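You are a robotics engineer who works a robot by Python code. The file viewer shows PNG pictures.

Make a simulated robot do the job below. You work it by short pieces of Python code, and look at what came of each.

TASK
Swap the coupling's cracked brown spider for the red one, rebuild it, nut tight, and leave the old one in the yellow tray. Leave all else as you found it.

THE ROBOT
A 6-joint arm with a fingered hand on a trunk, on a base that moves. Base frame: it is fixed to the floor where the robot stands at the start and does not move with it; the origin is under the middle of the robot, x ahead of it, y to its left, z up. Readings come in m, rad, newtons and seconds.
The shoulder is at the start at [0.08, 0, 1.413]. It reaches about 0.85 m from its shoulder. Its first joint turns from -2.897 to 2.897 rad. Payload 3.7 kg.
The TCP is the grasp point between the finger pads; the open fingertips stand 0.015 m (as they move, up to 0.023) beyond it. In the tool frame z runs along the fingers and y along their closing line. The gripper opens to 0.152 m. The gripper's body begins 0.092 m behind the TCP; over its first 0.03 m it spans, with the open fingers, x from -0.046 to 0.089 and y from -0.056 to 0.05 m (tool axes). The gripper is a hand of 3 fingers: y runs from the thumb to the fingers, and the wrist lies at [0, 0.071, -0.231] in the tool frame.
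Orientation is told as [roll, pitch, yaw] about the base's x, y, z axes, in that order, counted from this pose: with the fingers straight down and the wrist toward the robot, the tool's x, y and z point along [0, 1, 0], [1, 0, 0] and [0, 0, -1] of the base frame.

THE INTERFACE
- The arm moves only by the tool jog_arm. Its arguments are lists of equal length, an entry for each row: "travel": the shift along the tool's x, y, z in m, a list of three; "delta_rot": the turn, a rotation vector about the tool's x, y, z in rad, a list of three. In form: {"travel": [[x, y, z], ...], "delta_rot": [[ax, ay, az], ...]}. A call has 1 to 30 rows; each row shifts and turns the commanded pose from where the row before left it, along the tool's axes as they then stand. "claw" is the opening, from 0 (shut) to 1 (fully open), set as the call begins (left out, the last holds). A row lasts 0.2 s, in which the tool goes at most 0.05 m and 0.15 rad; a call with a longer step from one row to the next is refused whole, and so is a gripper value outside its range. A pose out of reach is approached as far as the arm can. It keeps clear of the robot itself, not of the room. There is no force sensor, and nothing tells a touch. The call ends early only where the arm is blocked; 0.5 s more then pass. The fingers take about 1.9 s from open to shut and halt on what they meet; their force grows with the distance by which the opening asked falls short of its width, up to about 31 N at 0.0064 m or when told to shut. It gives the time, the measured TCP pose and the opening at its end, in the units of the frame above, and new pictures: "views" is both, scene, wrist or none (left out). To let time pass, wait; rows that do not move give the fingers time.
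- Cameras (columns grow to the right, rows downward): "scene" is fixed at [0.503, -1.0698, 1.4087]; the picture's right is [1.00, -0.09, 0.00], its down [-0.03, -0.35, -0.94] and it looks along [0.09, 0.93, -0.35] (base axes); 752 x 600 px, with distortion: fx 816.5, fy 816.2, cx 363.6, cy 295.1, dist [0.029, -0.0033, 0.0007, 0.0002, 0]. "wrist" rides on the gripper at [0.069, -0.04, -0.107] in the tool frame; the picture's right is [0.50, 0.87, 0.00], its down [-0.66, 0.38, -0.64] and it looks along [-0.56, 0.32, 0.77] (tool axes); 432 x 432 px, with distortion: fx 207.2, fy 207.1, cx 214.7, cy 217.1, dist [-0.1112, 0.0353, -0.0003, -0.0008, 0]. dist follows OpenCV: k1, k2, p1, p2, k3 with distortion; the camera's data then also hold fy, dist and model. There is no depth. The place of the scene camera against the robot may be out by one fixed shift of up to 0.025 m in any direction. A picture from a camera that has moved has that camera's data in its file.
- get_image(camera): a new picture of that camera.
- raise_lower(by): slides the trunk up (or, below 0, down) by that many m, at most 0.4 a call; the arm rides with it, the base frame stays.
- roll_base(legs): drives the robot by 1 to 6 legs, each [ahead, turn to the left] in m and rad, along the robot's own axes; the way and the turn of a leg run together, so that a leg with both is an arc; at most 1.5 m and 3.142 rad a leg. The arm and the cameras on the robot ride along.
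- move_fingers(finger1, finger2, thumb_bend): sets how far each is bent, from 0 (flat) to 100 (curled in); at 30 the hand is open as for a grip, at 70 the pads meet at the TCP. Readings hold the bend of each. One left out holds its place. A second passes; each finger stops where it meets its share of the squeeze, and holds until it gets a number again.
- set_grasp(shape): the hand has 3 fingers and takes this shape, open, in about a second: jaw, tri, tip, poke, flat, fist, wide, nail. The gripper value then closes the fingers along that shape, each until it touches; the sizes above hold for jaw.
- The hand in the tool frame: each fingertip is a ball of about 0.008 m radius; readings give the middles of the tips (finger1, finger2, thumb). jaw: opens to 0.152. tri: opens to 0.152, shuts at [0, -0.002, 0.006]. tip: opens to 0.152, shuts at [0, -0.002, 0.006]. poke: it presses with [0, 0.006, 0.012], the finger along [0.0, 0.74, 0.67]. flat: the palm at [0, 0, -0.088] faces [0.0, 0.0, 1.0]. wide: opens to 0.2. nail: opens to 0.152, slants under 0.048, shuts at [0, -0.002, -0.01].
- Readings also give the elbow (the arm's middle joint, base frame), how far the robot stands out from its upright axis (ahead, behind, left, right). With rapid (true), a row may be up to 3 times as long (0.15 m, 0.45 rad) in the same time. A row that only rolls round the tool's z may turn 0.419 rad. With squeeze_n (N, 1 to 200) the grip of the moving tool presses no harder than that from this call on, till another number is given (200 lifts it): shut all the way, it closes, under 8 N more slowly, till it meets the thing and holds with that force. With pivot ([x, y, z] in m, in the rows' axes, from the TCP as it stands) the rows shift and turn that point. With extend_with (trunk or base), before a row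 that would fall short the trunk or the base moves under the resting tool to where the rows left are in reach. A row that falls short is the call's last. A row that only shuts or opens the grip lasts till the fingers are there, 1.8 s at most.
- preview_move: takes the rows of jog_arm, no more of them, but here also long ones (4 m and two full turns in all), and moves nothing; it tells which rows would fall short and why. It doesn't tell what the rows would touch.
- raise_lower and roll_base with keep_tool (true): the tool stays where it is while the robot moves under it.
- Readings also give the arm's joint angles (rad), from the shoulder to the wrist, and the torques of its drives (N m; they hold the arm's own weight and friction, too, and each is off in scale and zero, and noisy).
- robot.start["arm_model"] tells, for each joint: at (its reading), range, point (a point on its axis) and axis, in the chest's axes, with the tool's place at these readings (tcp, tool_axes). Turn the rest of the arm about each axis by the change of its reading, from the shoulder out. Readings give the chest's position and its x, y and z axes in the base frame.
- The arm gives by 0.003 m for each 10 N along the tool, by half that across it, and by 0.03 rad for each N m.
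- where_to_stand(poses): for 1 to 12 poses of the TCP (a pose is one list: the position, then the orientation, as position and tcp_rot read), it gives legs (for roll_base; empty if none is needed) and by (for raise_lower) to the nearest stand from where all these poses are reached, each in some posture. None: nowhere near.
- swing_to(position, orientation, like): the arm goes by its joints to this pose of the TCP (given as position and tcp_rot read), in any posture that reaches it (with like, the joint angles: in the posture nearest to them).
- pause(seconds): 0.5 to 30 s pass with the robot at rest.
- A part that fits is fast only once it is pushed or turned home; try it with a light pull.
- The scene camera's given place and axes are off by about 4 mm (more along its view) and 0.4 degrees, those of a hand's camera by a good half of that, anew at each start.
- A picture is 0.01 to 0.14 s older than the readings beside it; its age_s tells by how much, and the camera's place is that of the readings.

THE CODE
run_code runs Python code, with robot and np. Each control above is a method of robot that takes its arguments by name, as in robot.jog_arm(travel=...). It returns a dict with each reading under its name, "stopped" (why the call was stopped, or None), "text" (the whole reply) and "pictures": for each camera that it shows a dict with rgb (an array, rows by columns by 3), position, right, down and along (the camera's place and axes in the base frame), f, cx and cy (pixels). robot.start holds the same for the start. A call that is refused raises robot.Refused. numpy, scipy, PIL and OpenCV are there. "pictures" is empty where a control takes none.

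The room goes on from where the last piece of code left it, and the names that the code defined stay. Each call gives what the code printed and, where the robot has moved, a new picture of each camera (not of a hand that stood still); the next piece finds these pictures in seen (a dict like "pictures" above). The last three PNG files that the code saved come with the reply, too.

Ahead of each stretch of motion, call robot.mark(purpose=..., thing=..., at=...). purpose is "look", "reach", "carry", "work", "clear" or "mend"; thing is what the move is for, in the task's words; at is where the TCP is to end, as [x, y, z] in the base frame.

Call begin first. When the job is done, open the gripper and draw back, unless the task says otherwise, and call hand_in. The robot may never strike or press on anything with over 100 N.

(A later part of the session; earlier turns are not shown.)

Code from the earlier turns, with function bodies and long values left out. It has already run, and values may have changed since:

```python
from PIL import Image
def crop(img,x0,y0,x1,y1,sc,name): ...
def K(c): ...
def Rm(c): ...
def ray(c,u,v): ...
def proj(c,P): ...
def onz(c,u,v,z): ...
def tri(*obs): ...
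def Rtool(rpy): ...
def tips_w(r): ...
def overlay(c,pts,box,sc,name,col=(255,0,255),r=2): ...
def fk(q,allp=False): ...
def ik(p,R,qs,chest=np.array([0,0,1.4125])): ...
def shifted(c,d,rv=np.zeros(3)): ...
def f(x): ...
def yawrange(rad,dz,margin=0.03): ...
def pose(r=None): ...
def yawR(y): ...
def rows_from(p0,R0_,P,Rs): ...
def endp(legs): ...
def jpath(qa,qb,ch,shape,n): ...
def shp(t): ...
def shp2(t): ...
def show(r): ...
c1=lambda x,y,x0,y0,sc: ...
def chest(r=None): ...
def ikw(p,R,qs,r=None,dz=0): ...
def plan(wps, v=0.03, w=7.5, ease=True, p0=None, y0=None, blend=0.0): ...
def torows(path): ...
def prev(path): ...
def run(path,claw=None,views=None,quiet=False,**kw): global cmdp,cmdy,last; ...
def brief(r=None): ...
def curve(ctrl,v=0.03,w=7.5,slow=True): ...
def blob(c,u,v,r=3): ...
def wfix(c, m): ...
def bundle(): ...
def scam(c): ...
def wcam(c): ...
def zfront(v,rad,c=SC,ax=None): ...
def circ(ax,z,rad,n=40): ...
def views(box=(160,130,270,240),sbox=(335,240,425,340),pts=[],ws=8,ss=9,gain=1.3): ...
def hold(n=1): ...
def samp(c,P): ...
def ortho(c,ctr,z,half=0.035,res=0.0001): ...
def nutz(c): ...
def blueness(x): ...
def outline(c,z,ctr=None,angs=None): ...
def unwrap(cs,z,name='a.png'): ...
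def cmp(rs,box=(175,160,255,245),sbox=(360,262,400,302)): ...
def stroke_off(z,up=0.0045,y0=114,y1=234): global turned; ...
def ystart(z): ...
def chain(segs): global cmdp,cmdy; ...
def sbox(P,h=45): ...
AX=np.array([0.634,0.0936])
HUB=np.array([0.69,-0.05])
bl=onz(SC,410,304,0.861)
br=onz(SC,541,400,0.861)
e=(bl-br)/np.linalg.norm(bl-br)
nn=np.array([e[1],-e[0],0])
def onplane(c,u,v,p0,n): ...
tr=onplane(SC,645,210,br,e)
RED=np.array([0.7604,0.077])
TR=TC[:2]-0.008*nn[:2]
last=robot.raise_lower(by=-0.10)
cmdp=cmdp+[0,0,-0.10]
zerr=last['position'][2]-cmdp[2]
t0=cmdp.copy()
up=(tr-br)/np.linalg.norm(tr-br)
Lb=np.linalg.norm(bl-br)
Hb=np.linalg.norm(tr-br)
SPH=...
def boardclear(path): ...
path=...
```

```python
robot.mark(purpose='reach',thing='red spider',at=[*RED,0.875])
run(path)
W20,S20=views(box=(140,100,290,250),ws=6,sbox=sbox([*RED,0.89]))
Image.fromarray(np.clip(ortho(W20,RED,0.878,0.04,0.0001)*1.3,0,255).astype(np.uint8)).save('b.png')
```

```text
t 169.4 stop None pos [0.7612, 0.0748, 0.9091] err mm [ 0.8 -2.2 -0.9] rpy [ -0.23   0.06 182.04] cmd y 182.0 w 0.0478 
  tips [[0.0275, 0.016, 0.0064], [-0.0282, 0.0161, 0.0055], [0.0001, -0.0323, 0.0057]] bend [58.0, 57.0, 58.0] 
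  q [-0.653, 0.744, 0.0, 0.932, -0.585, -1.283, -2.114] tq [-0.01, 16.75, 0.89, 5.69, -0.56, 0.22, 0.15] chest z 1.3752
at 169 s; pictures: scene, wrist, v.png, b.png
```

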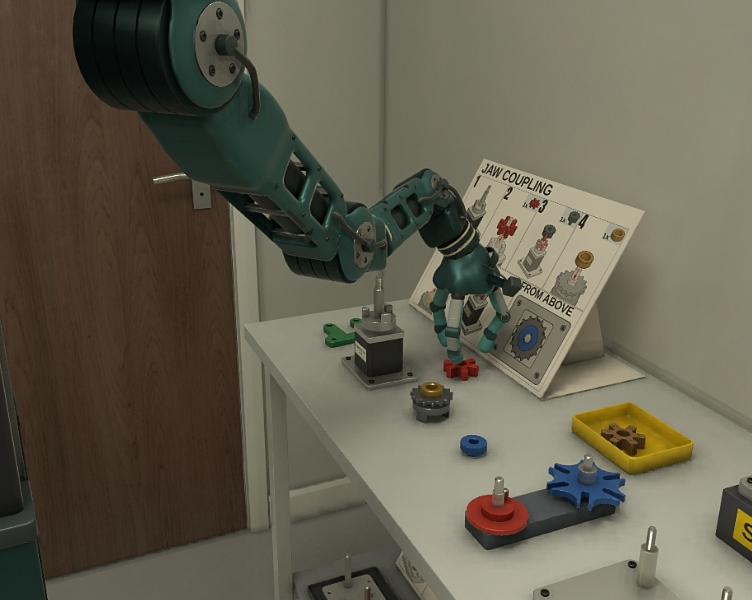

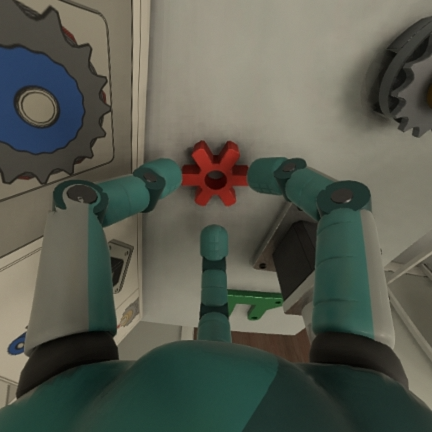

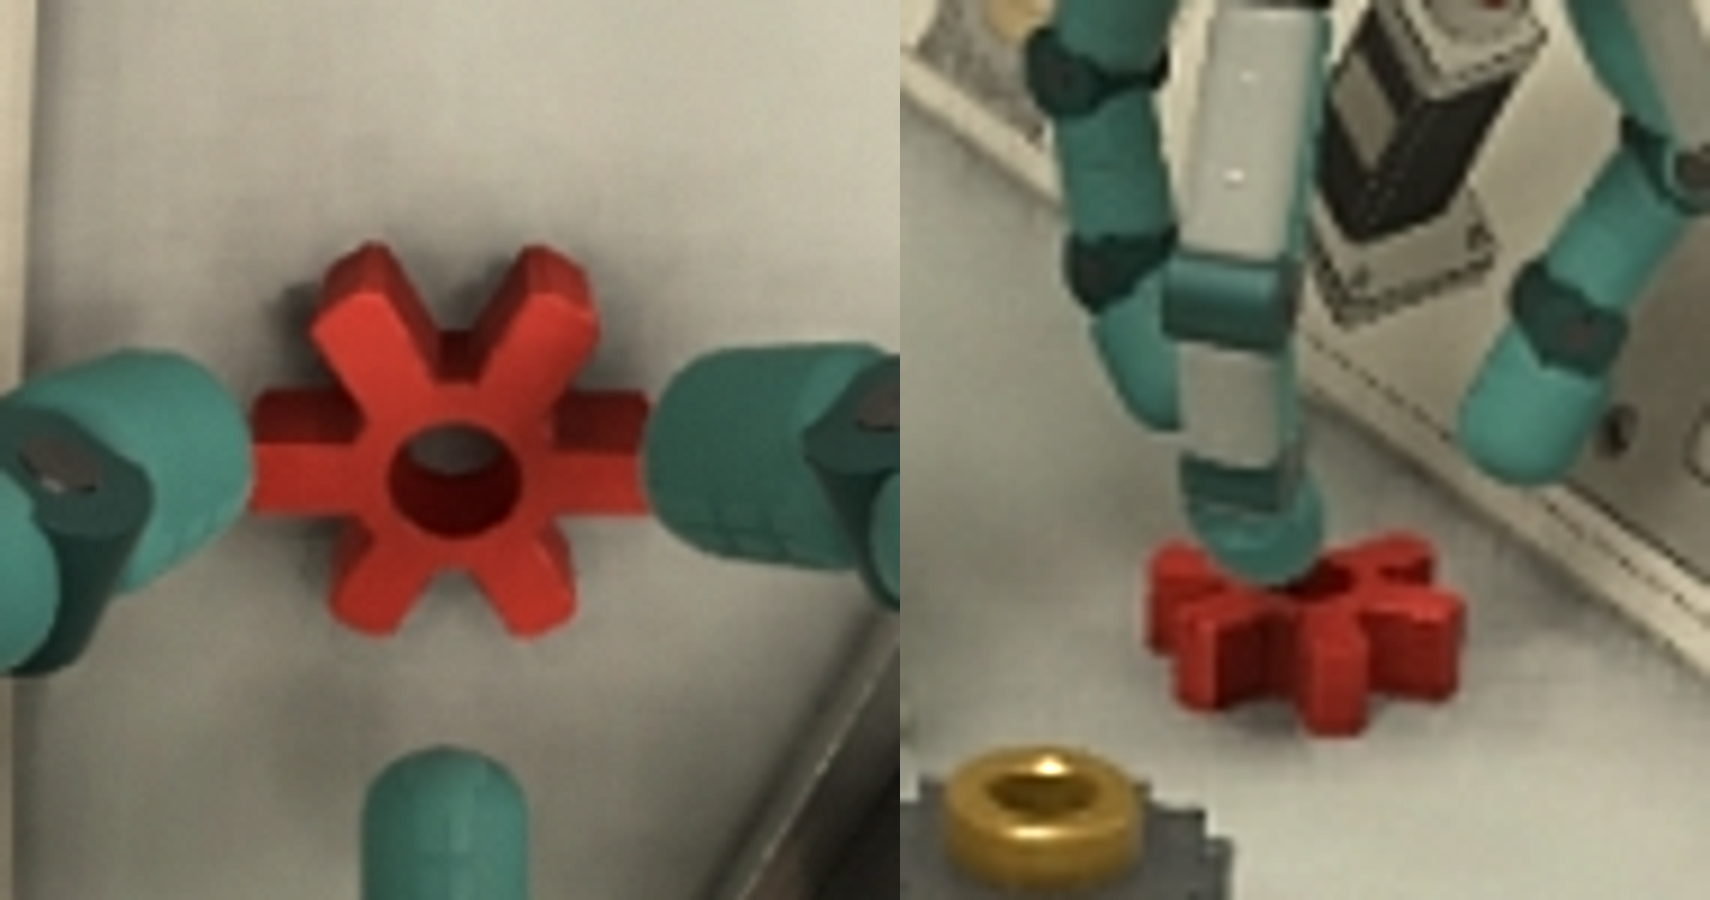

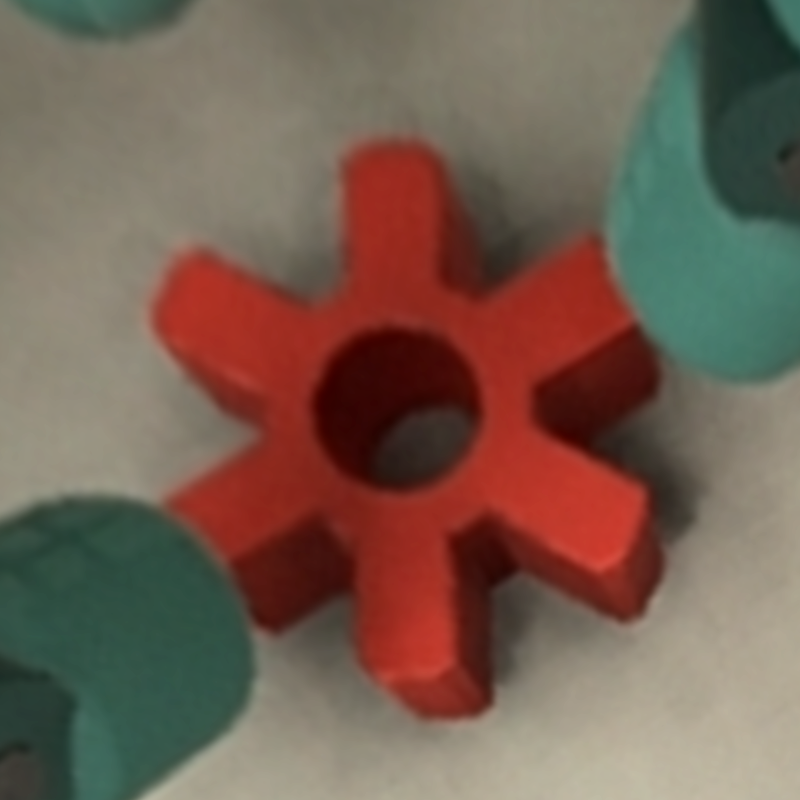

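```python
RG=RED+[-0.0008,0.0007]
run(plan([(*RG,0.882,181.5,0.01),(*RG,0.8758,181.5,0.004)]),claw=0.355)
run(hold(),claw=0,squeeze_n=15)
W21,S21=views(box=(140,110,290,260),ws=6,sbox=sbox([*RED,0.89]))
```

```text
t 170.6 stop None pos [0.7607, 0.0769, 0.8754] err mm [ 1.1 -0.8 -0.4] rpy [ -0.29   0.06 181.47] cmd y 181.5 w 0.0538 
  tips [[0.0312, 0.0181, 0.0068], [-0.0291, 0.0174, 0.0057], [0.0004, -0.0348, 0.0059]] bend [56.0, 56.0, 56.0] 
  q [-0.654, 0.77, 0.0, 0.752, -0.621, -1.162, -2.009] tq [-0.46, 16.29, 0.85, 4.32, -0.42, 0.31, 0.19] chest z 1.3752
t 171.3 stop None pos [0.7593, 0.0772, 0.8746] err mm [-0.3 -0.5 -1.2] rpy [ -0.29   0.06 181.47] cmd y 181.5 w 0.0431 
  tips [[0.0256, 0.015, 0.0064], [-0.0248, 0.0137, 0.0054], [0.0001, -0.0285, 0.0068]] bend [59.0, 59.0, 59.0] 
  q [-0.654, 0.77, 0.0, 0.752, -0.62, -1.162, -2.009] tq [0.54, 15.58, 0.74, 4.92, -0.46, 0.11, 0.07] chest z 1.3752
at 171 s; pictures: scene, wrist, v.png
```

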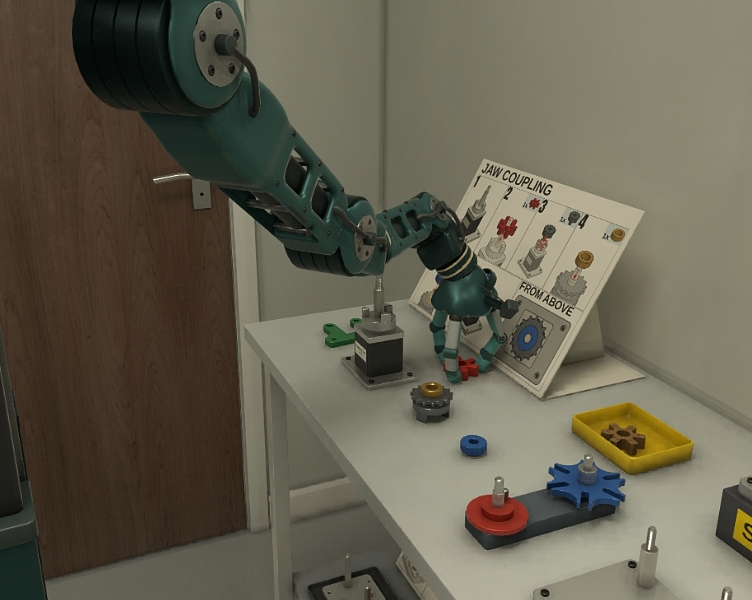

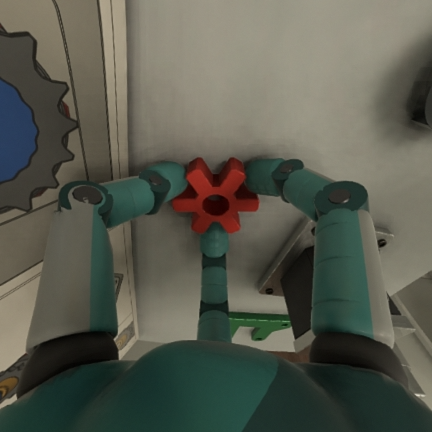

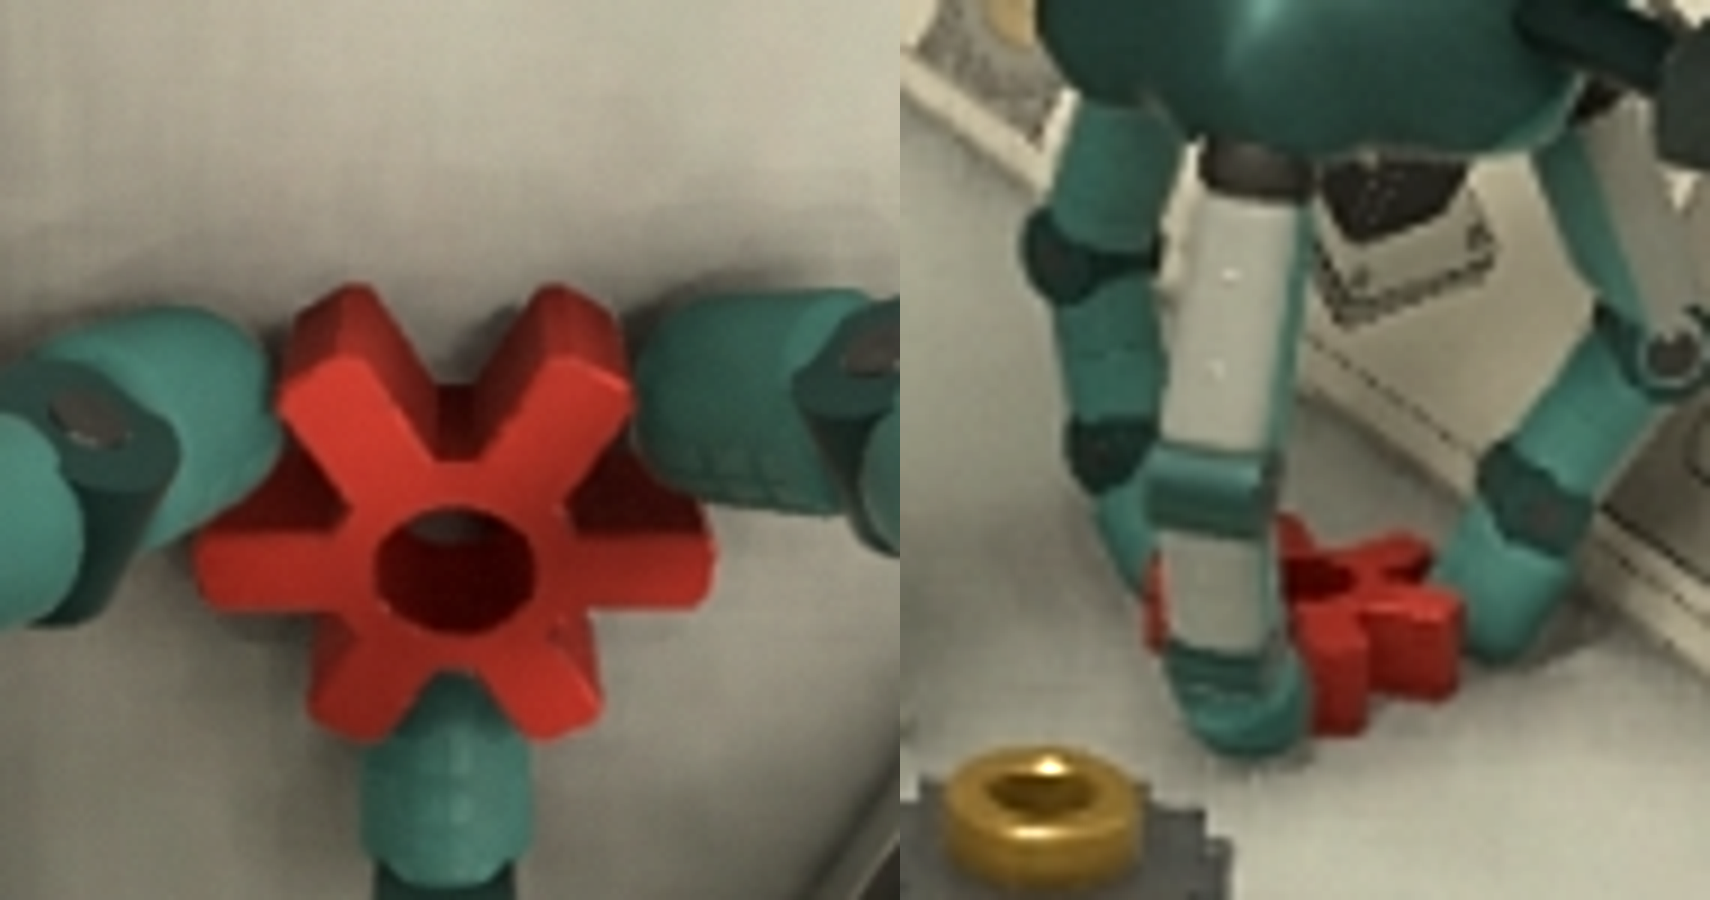

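```python
last=robot.pause(seconds=1.0);brief()
W21,S21=views(box=(140,110,290,260),ws=6,sbox=sbox([*RED,0.89]))
```

```text
t 172.4 stop None pos [0.7601, 0.0766, 0.8745] err mm [ 0.5 -1.1 -1.3] rpy [ -0.29   0.06 181.47] cmd y 181.5 w 0.0329 
  tips [[0.0179, 0.0096, 0.0046], [-0.0176, 0.0096, 0.0051], [0.0001, -0.0213, 0.0042]] bend [64.0, 64.0, 61.0] 
  q [-0.654, 0.768, 0.0, 0.752, -0.62, -1.161, -2.009] tq [-0.13, 16.62, 0.82, 4.95, -0.52, 0.21, 0.1] chest z 1.3747
at 172 s; pictures: scene, wrist, v.png
```

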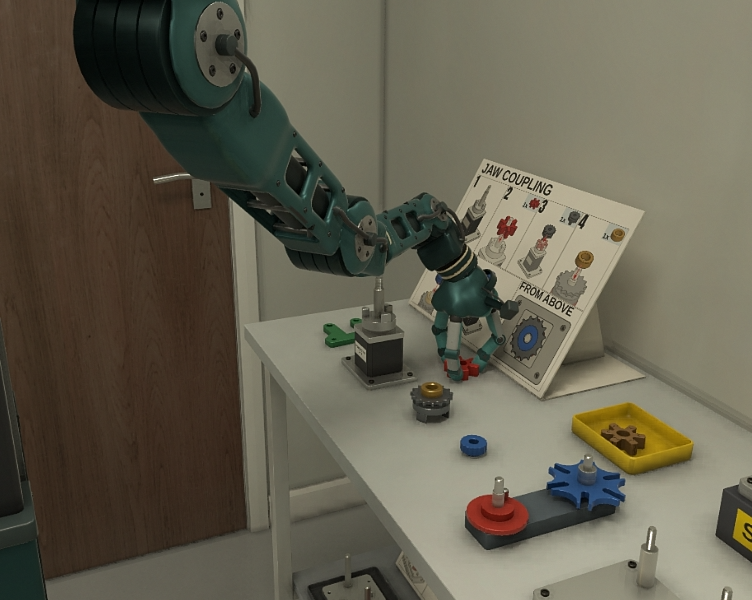

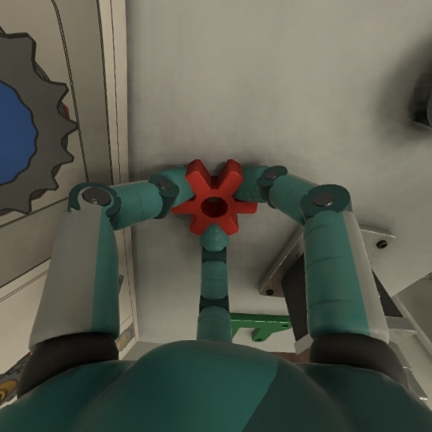

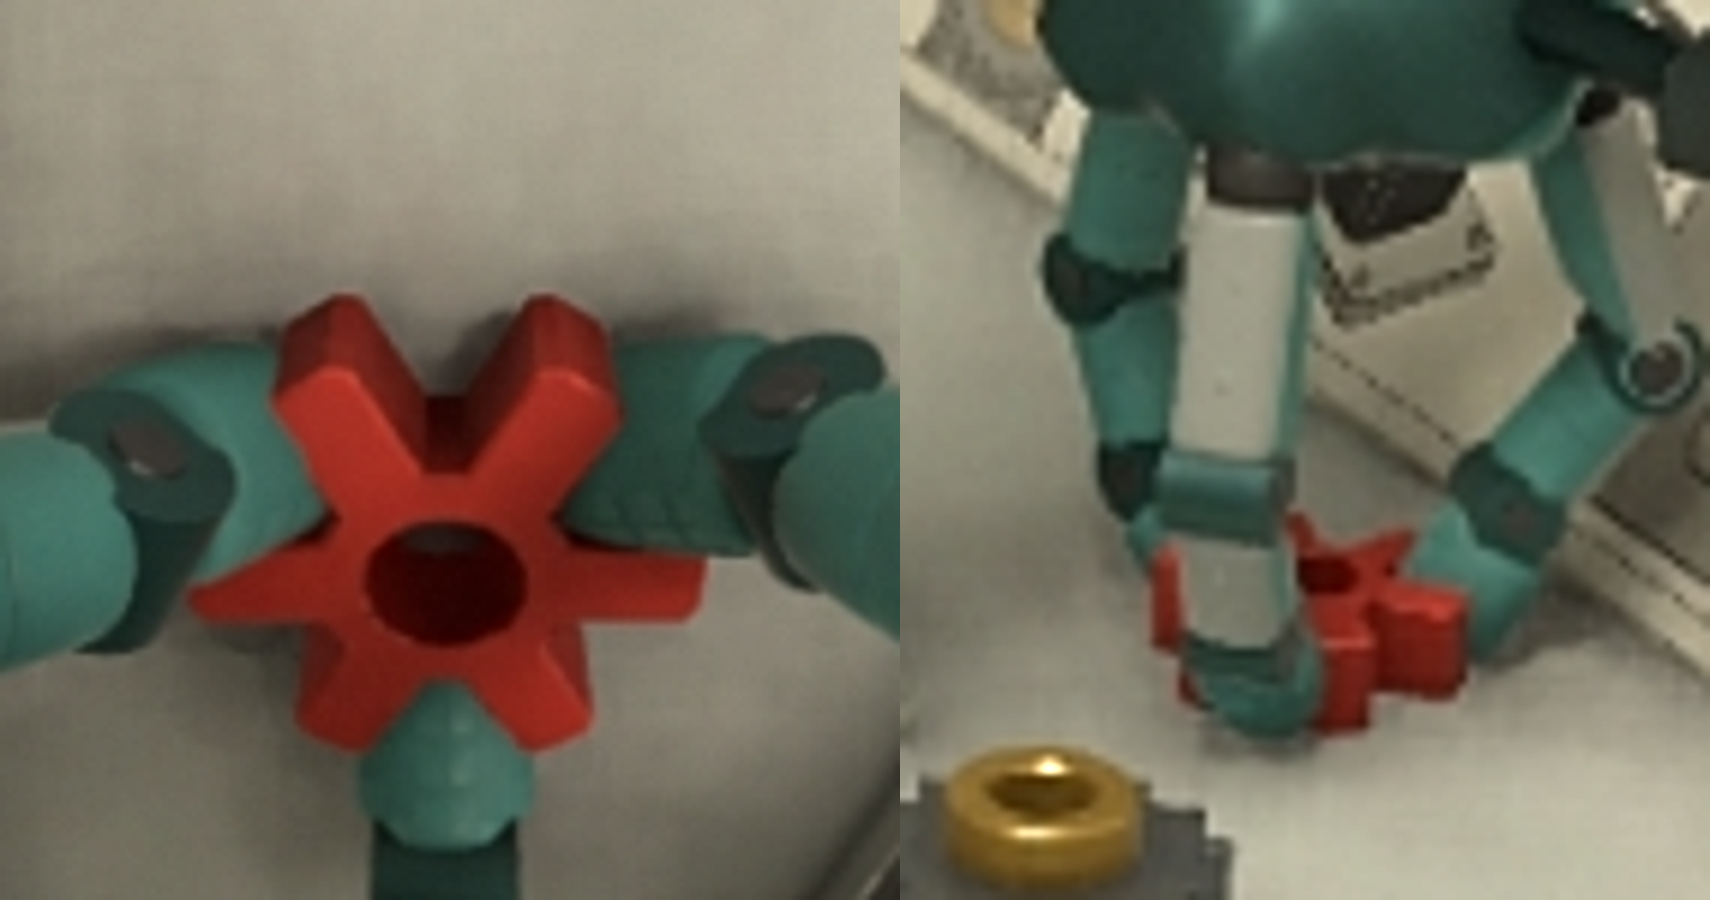

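```python
robot.mark(purpose='carry',thing='red spider',at=[*AX,0.966])
c0=last['chest position'][2]
last=robot.raise_lower(by=0.099);cmdp=cmdp+[0,0,0.099];brief()
path=curve([(*RG,1.06,178),(0.65,0.092,1.075,169),(*AX,1.06,168),(*AX,1.039,168)],v=0.025)
print(prev(path))
run(path)
W22,S22=views(box=(150,130,280,260),ws=7,pts=np.r_[circ(AX,1.0165,.0055,16)])
```

```text
t 174.1 stop None pos [0.7612, 0.0761, 0.973] err mm [ 1.6 -1.6 -1.8] rpy [ -0.29   0.06 181.47] cmd y 181.5 w 0.032 
  tips [[0.0179, 0.0096, 0.0046], [-0.0176, 0.0096, 0.0051], [0.0001, -0.0213, 0.0042]] bend [64.0, 64.0, 62.0] 
  q [-0.654, 0.77, 0.0, 0.749, -0.621, -1.159, -2.007] tq [-0.14, 16.8, 0.98, 5.51, -0.44, 0.07, 0.06] chest z 1.4721
every row is in reach
t 177.1 stop None pos [0.6358, 0.093, 1.0372] err mm [ 1.8 -0.6 -1.8] rpy [ -0.29  -0.29 167.7 ] cmd y 168.0 w 0.0318 
  tips [[0.018, 0.009, 0.0052], [-0.0175, 0.0099, 0.0048], [0.0001, -0.0213, 0.0042]] bend [64.0, 64.0, 62.0] 
  q [-0.899, 0.667, 0.0, 1.196, -0.698, -1.726, -1.834] tq [0.14, 16.41, 0.74, 5.22, -0.61, 0.04, 0.08] chest z 1.472
at 177 s; pictures: scene, wrist, v.png
```

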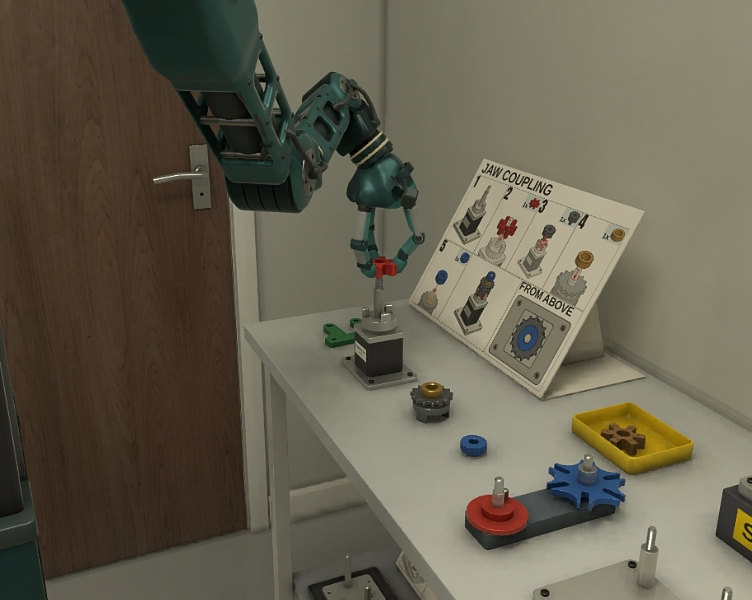

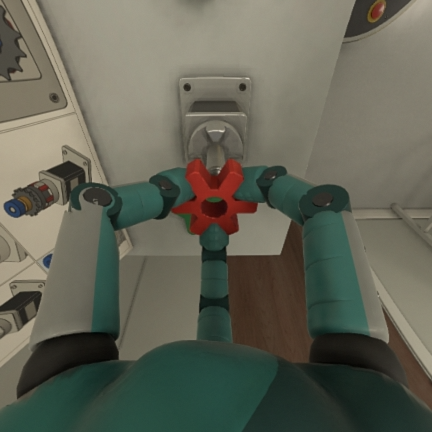

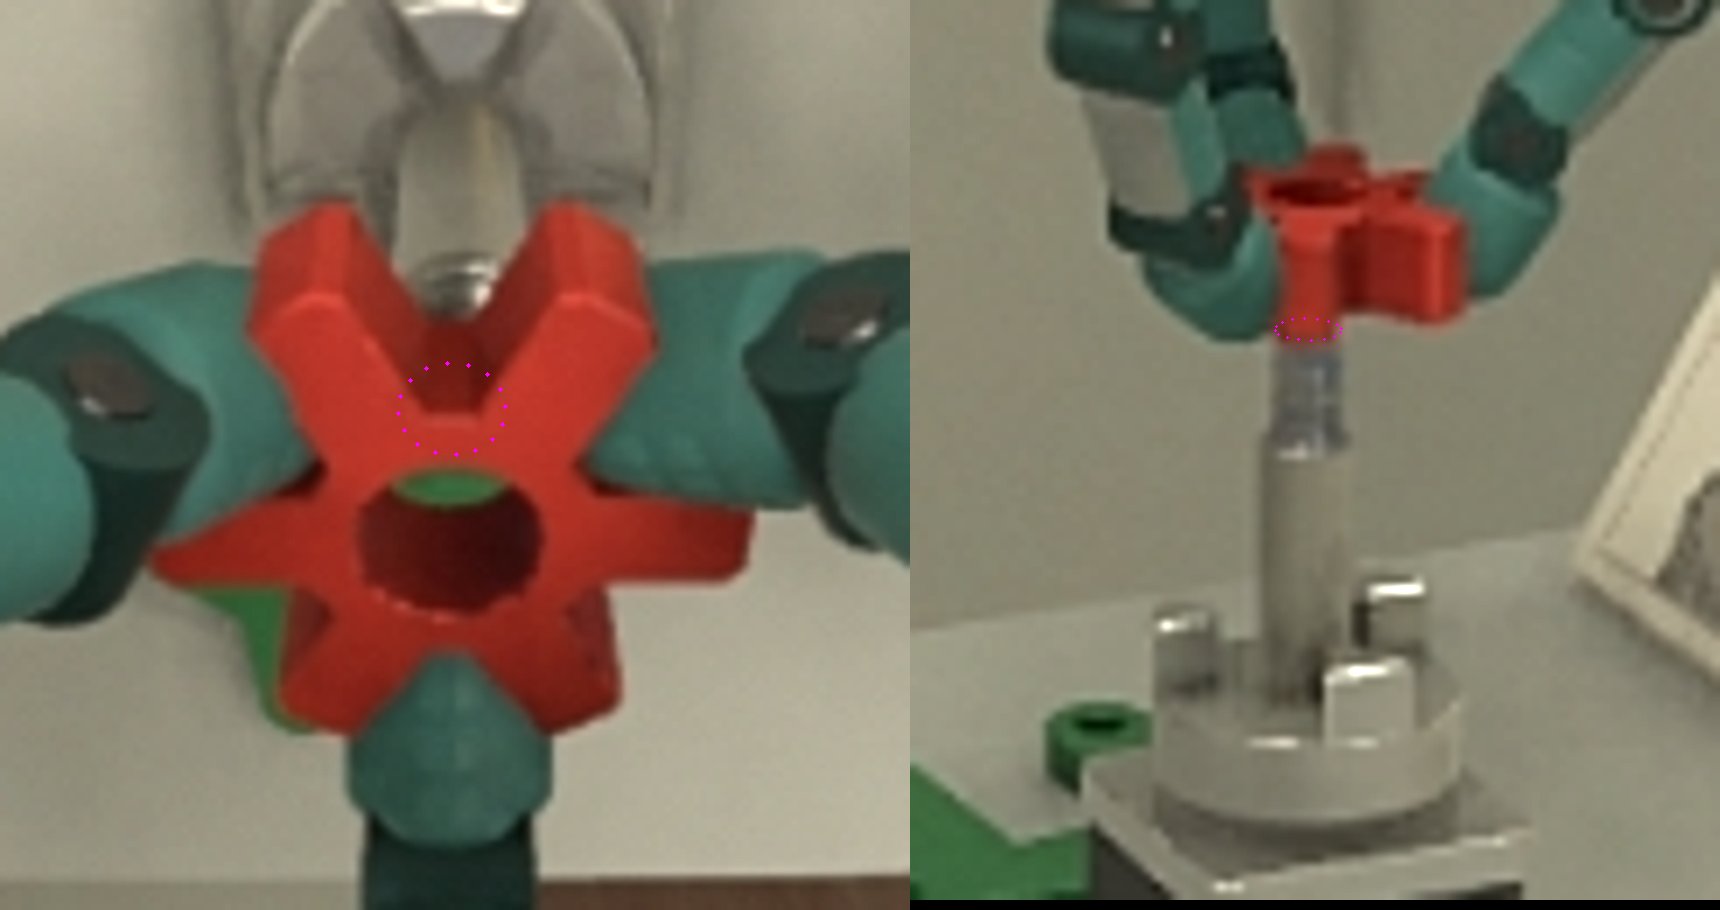

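```python
RX=AX+[-0.0017,0.0004]
run(plan([(*RX,1.036,168.2,0.003),(*RX,1.019,168.2,0.005)]))
W23,S23=views(box=(150,130,280,260),ws=7,pts=np.r_[circ(AX,1.0165,.005,16)])
```

```text
t 178.8 stop None pos [0.6335, 0.0926, 1.0172] err mm [ 1.2 -1.4 -1.8] rpy [ -0.17  -0.29 167.7 ] cmd y 168.2 w 0.0318 
  tips [[0.018, 0.009, 0.0052], [-0.0175, 0.0099, 0.0048], [0.0001, -0.0213, 0.0042]] bend [64.0, 64.0, 62.0] 
  q [-0.902, 0.66, 0.0, 1.133, -0.693, -1.676, -1.785] tq [-0.07, 16.29, 0.85, 5.19, -0.63, -0.01, 0.05] chest z 1.472
at 179 s; pictures: scene, wrist, v.png
```

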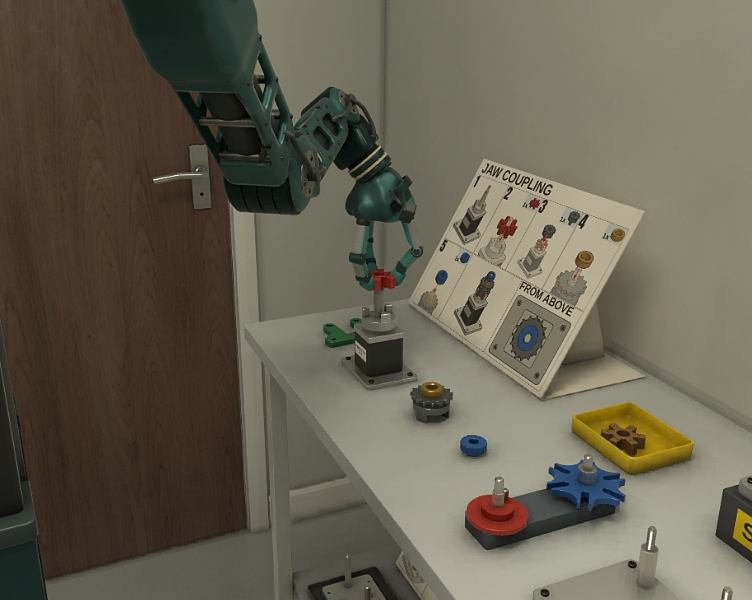

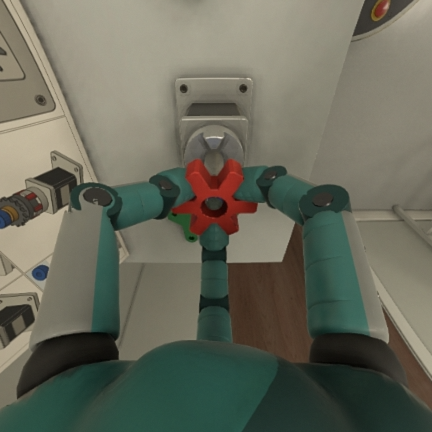

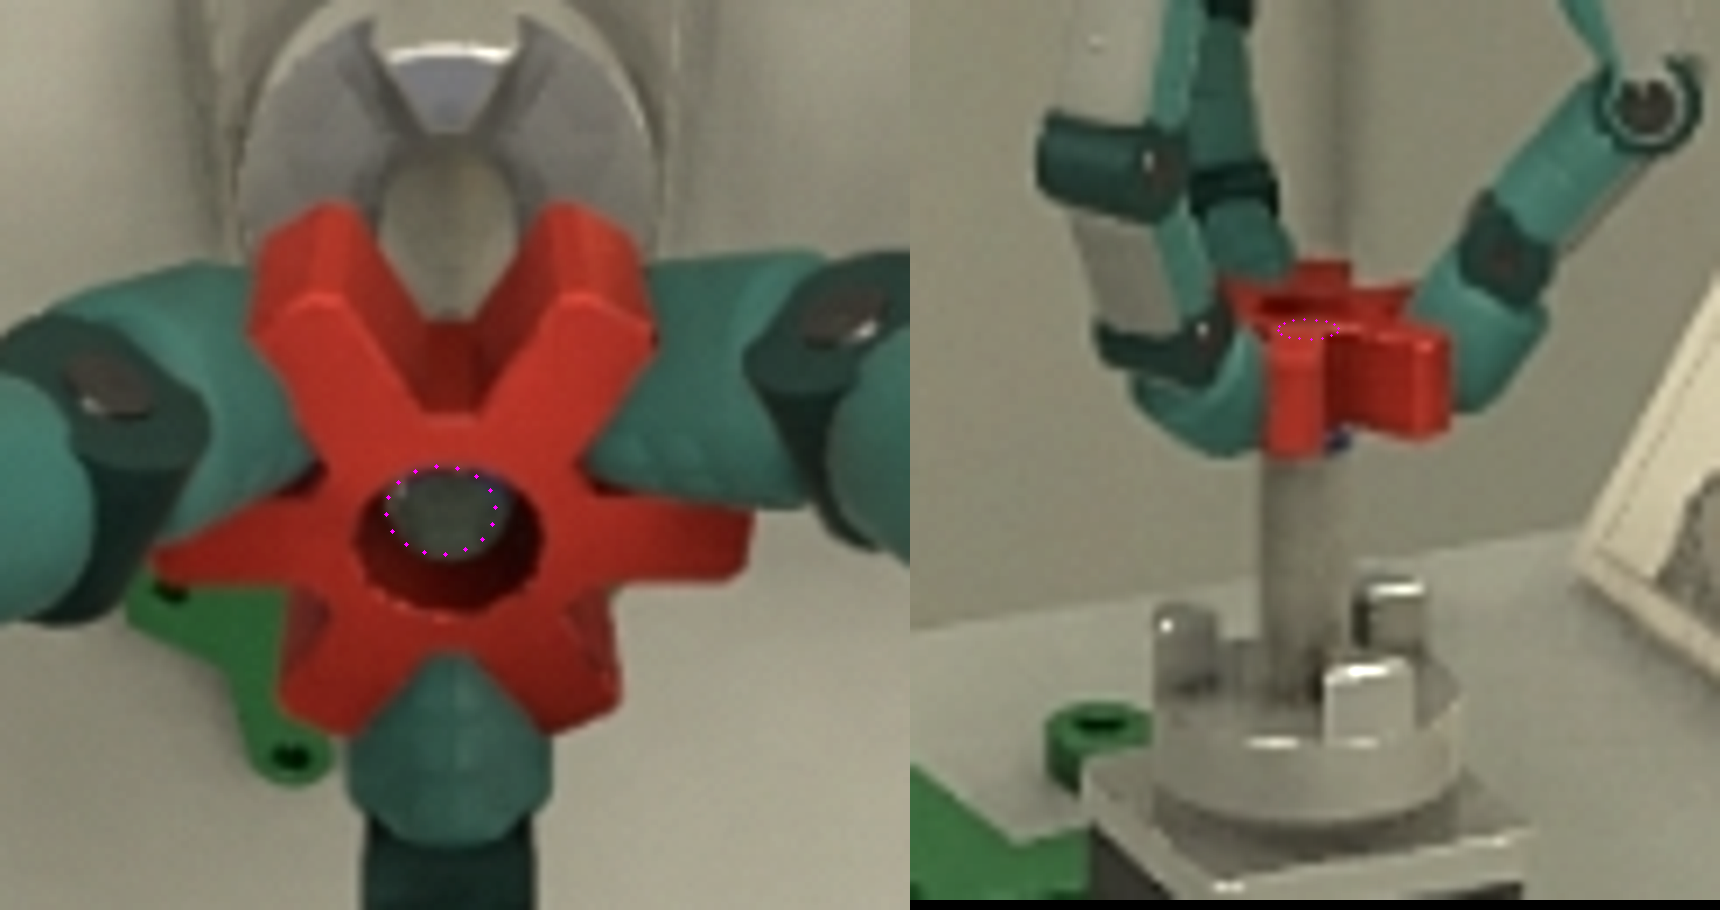

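```python
b=onz(W23,*c1(448,541,150,130,7),last['position'][2]+0.0047);t_=onz(W23,*c1(447,514,150,130,7),1.0165);print(b,t_,(t_-b)[:2]*1000)
d=np.clip((t_-b)[:2],-0.001,0.001);RX=RX+d*0.8
run(plan([(*RX,1.010,168.2,0.003),(*RX,0.985,168.2,0.005)]))
W24,S24=views(box=(150,120,280,250),ws=7)
```

```text
[0.6335 0.0927 1.0219] [0.6333 0.0938 1.0165] [-0.2303  1.035 ]
t 181.1 stop None pos [0.6335, 0.0928, 0.9829] err mm [ 1.4 -2.  -2.1] rpy [ -0.17  -0.29 167.7 ] cmd y 168.2 w 0.0318 
  tips [[0.018, 0.009, 0.0052], [-0.0175, 0.0099, 0.0048], [0.0001, -0.0213, 0.0042]] bend [64.0, 64.0, 62.0] 
  q [-0.904, 0.656, 0.0, 1.012, -0.689, -1.58, -1.707] tq [-0.23, 16.1, 0.78, 5.6, -0.58, 0.02, 0.1] chest z 1.472
at 181 s; pictures: scene, wrist, v.png
```

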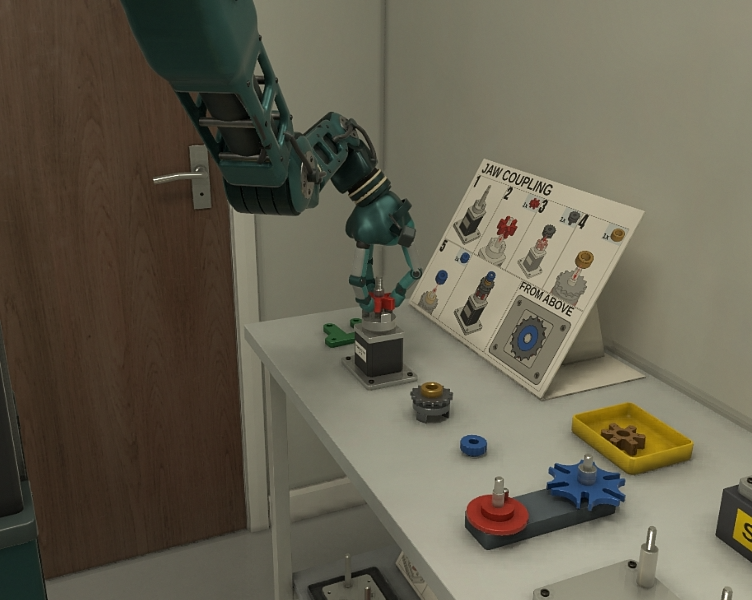

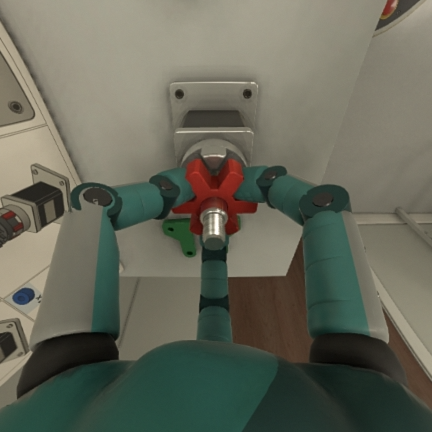

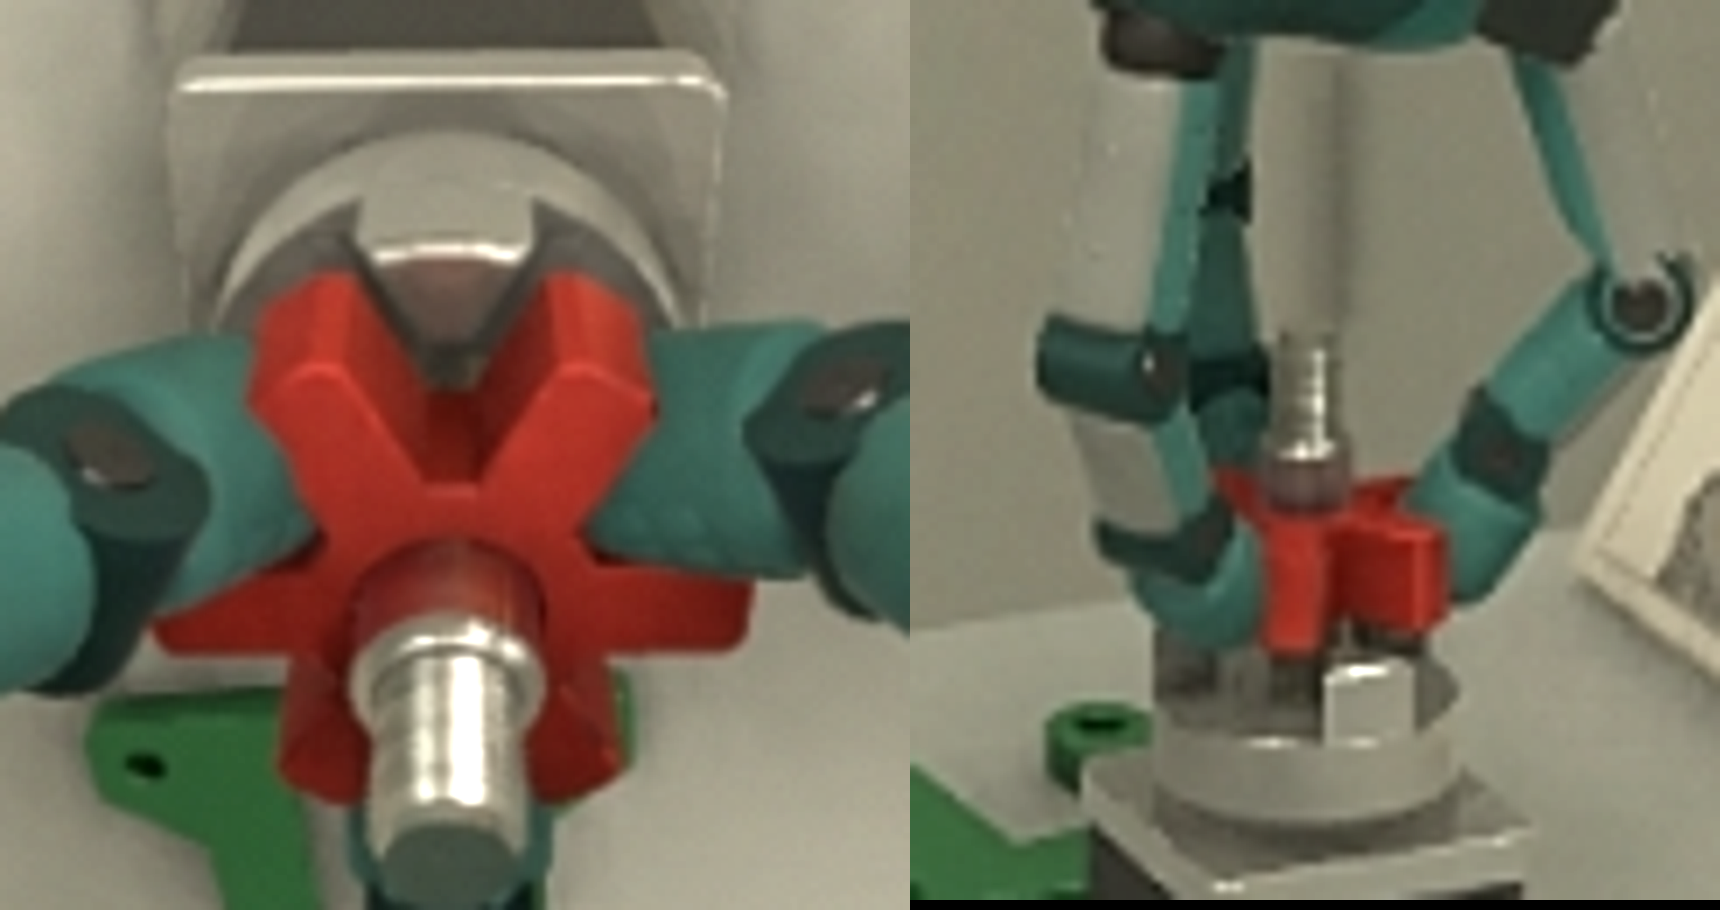

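```python
robot.mark(purpose='work',thing='red spider',at=[*AX,0.965])
run(plan([(*RX,0.9655,168.1,0.003)]))
W25,S25=views(box=(140,110,290,260),ws=6)
```

```text
t 183.0 stop None pos [0.6338, 0.0937, 0.9672] err mm [ 1.7 -1.1  1.7] rpy [ -0.34  -0.11 167.76] cmd y 168.1 w 0.0305 
  tips [[0.018, 0.009, 0.0052], [-0.0175, 0.0099, 0.0048], [0.0, -0.0213, 0.0046]] bend [64.0, 64.0, 62.0] 
  q [-0.904, 0.665, 0.0, 0.929, -0.691, -1.52, -1.66] tq [-1.36, 15.88, 0.79, 5.45, 0.06, 0.57, 0.42] chest z 1.4725
at 183 s; pictures: scene, wrist, v.png
```

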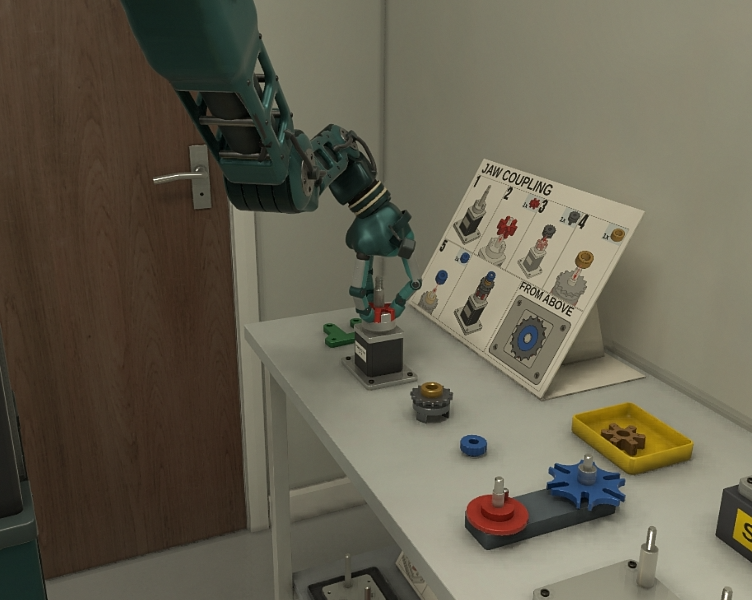

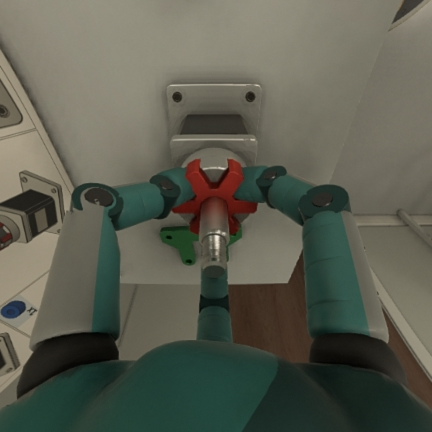

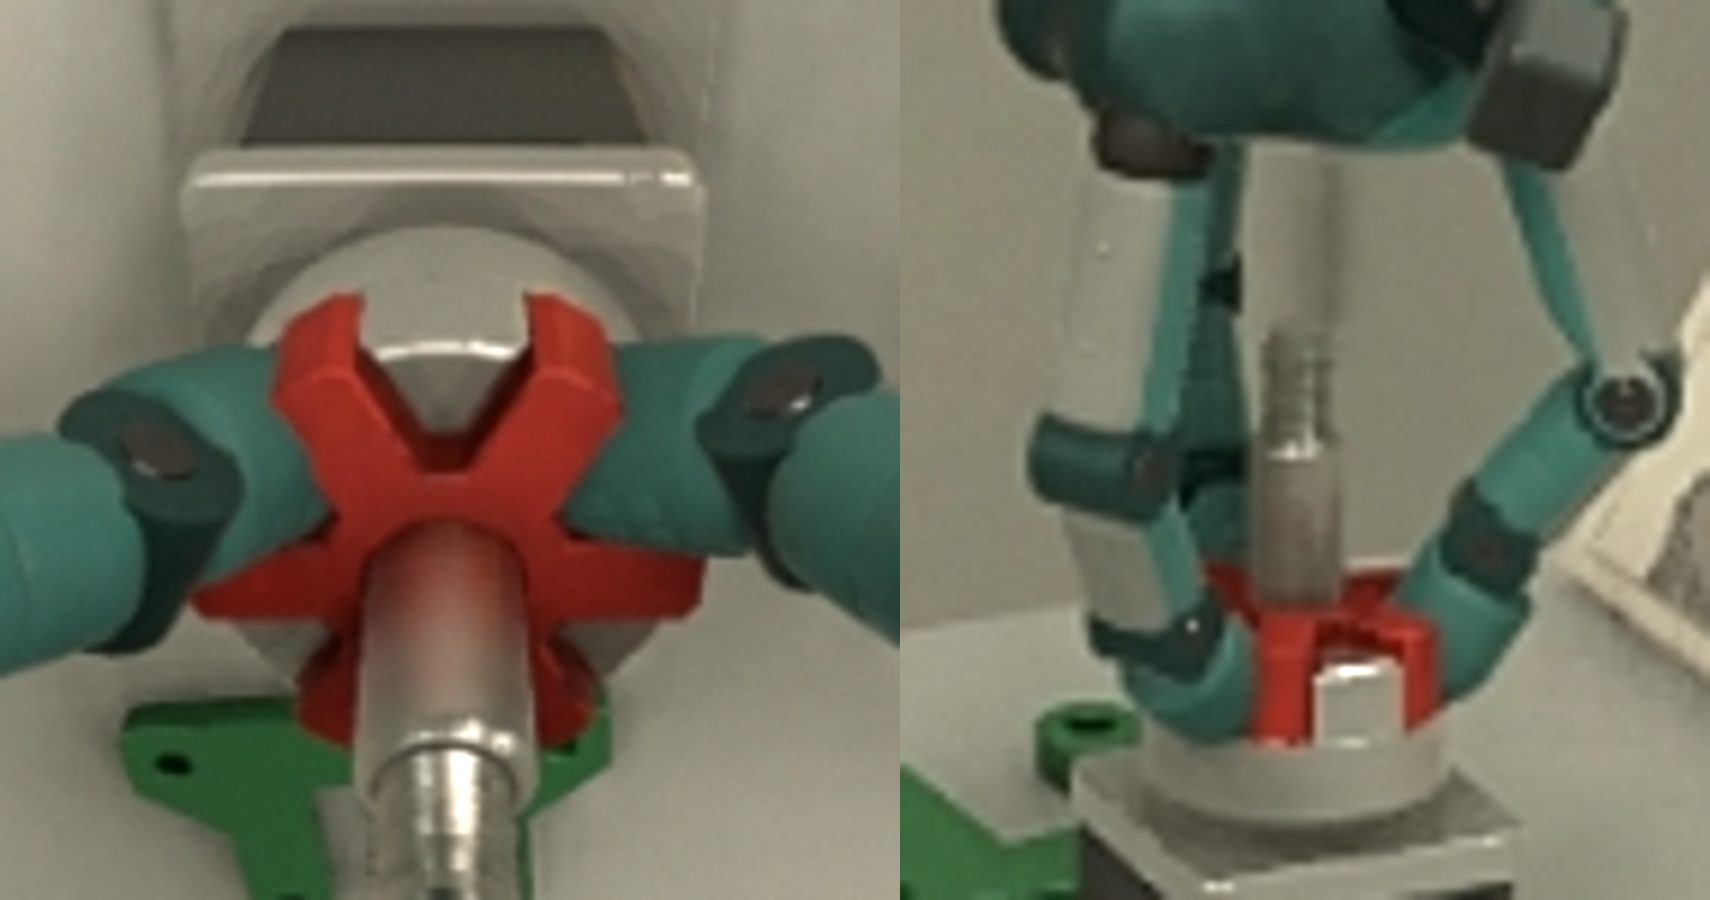

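```python
robot.mark(purpose='clear',thing='red spider',at=[*AX,1.04])
run(plan([(*RX,0.968,168)]).repeat(3,0),claw=0.47,quiet=True)
robot.mark(purpose='reach',thing='upper hub with the spacer on it',at=[*HUB,0.888])
HG=np.array([0.689,-0.0495])+[0.0005,0]-np.array([0.0010,-0.0010])
path=chain([([(*RX,1.035,168)],0.02),([(*RX,1.075,168),(0.66,0.02,1.07,168),(*HG,1.04,168),(*HG,0.925,168)],0.035),([(*HG,0.8895,168)],0.01)])
print(prev(path));run(path)
W26,S26=views(box=(140,120,290,270),ws=6,sbox=sbox([*HUB,0.89]))
crop(S26['rgb'],350,270,410,345,12,'a.png')
```

```text
every row is in reach
t 188.9 stop None pos [0.6897, -0.0496, 0.8858] err mm [ 1.2 -1.1 -3.7] rpy [ -0.34  -0.23 167.65] cmd y 168.0 w 0.0715 
  tips [[0.038, 0.0219, 0.0062], [-0.0387, 0.022, 0.0061], [0.0007, -0.044, 0.0055]] bend [51.0, 51.0, 51.0] 
  q [-0.653, 0.297, 0.0, 1.257, -0.665, -1.333, -1.833] tq [-0.41, 12.07, 0.9, 4.91, -0.64, 0.07, 0.1] chest z 1.4722
at 189 s; pictures: scene, wrist, v.png, a.png
```

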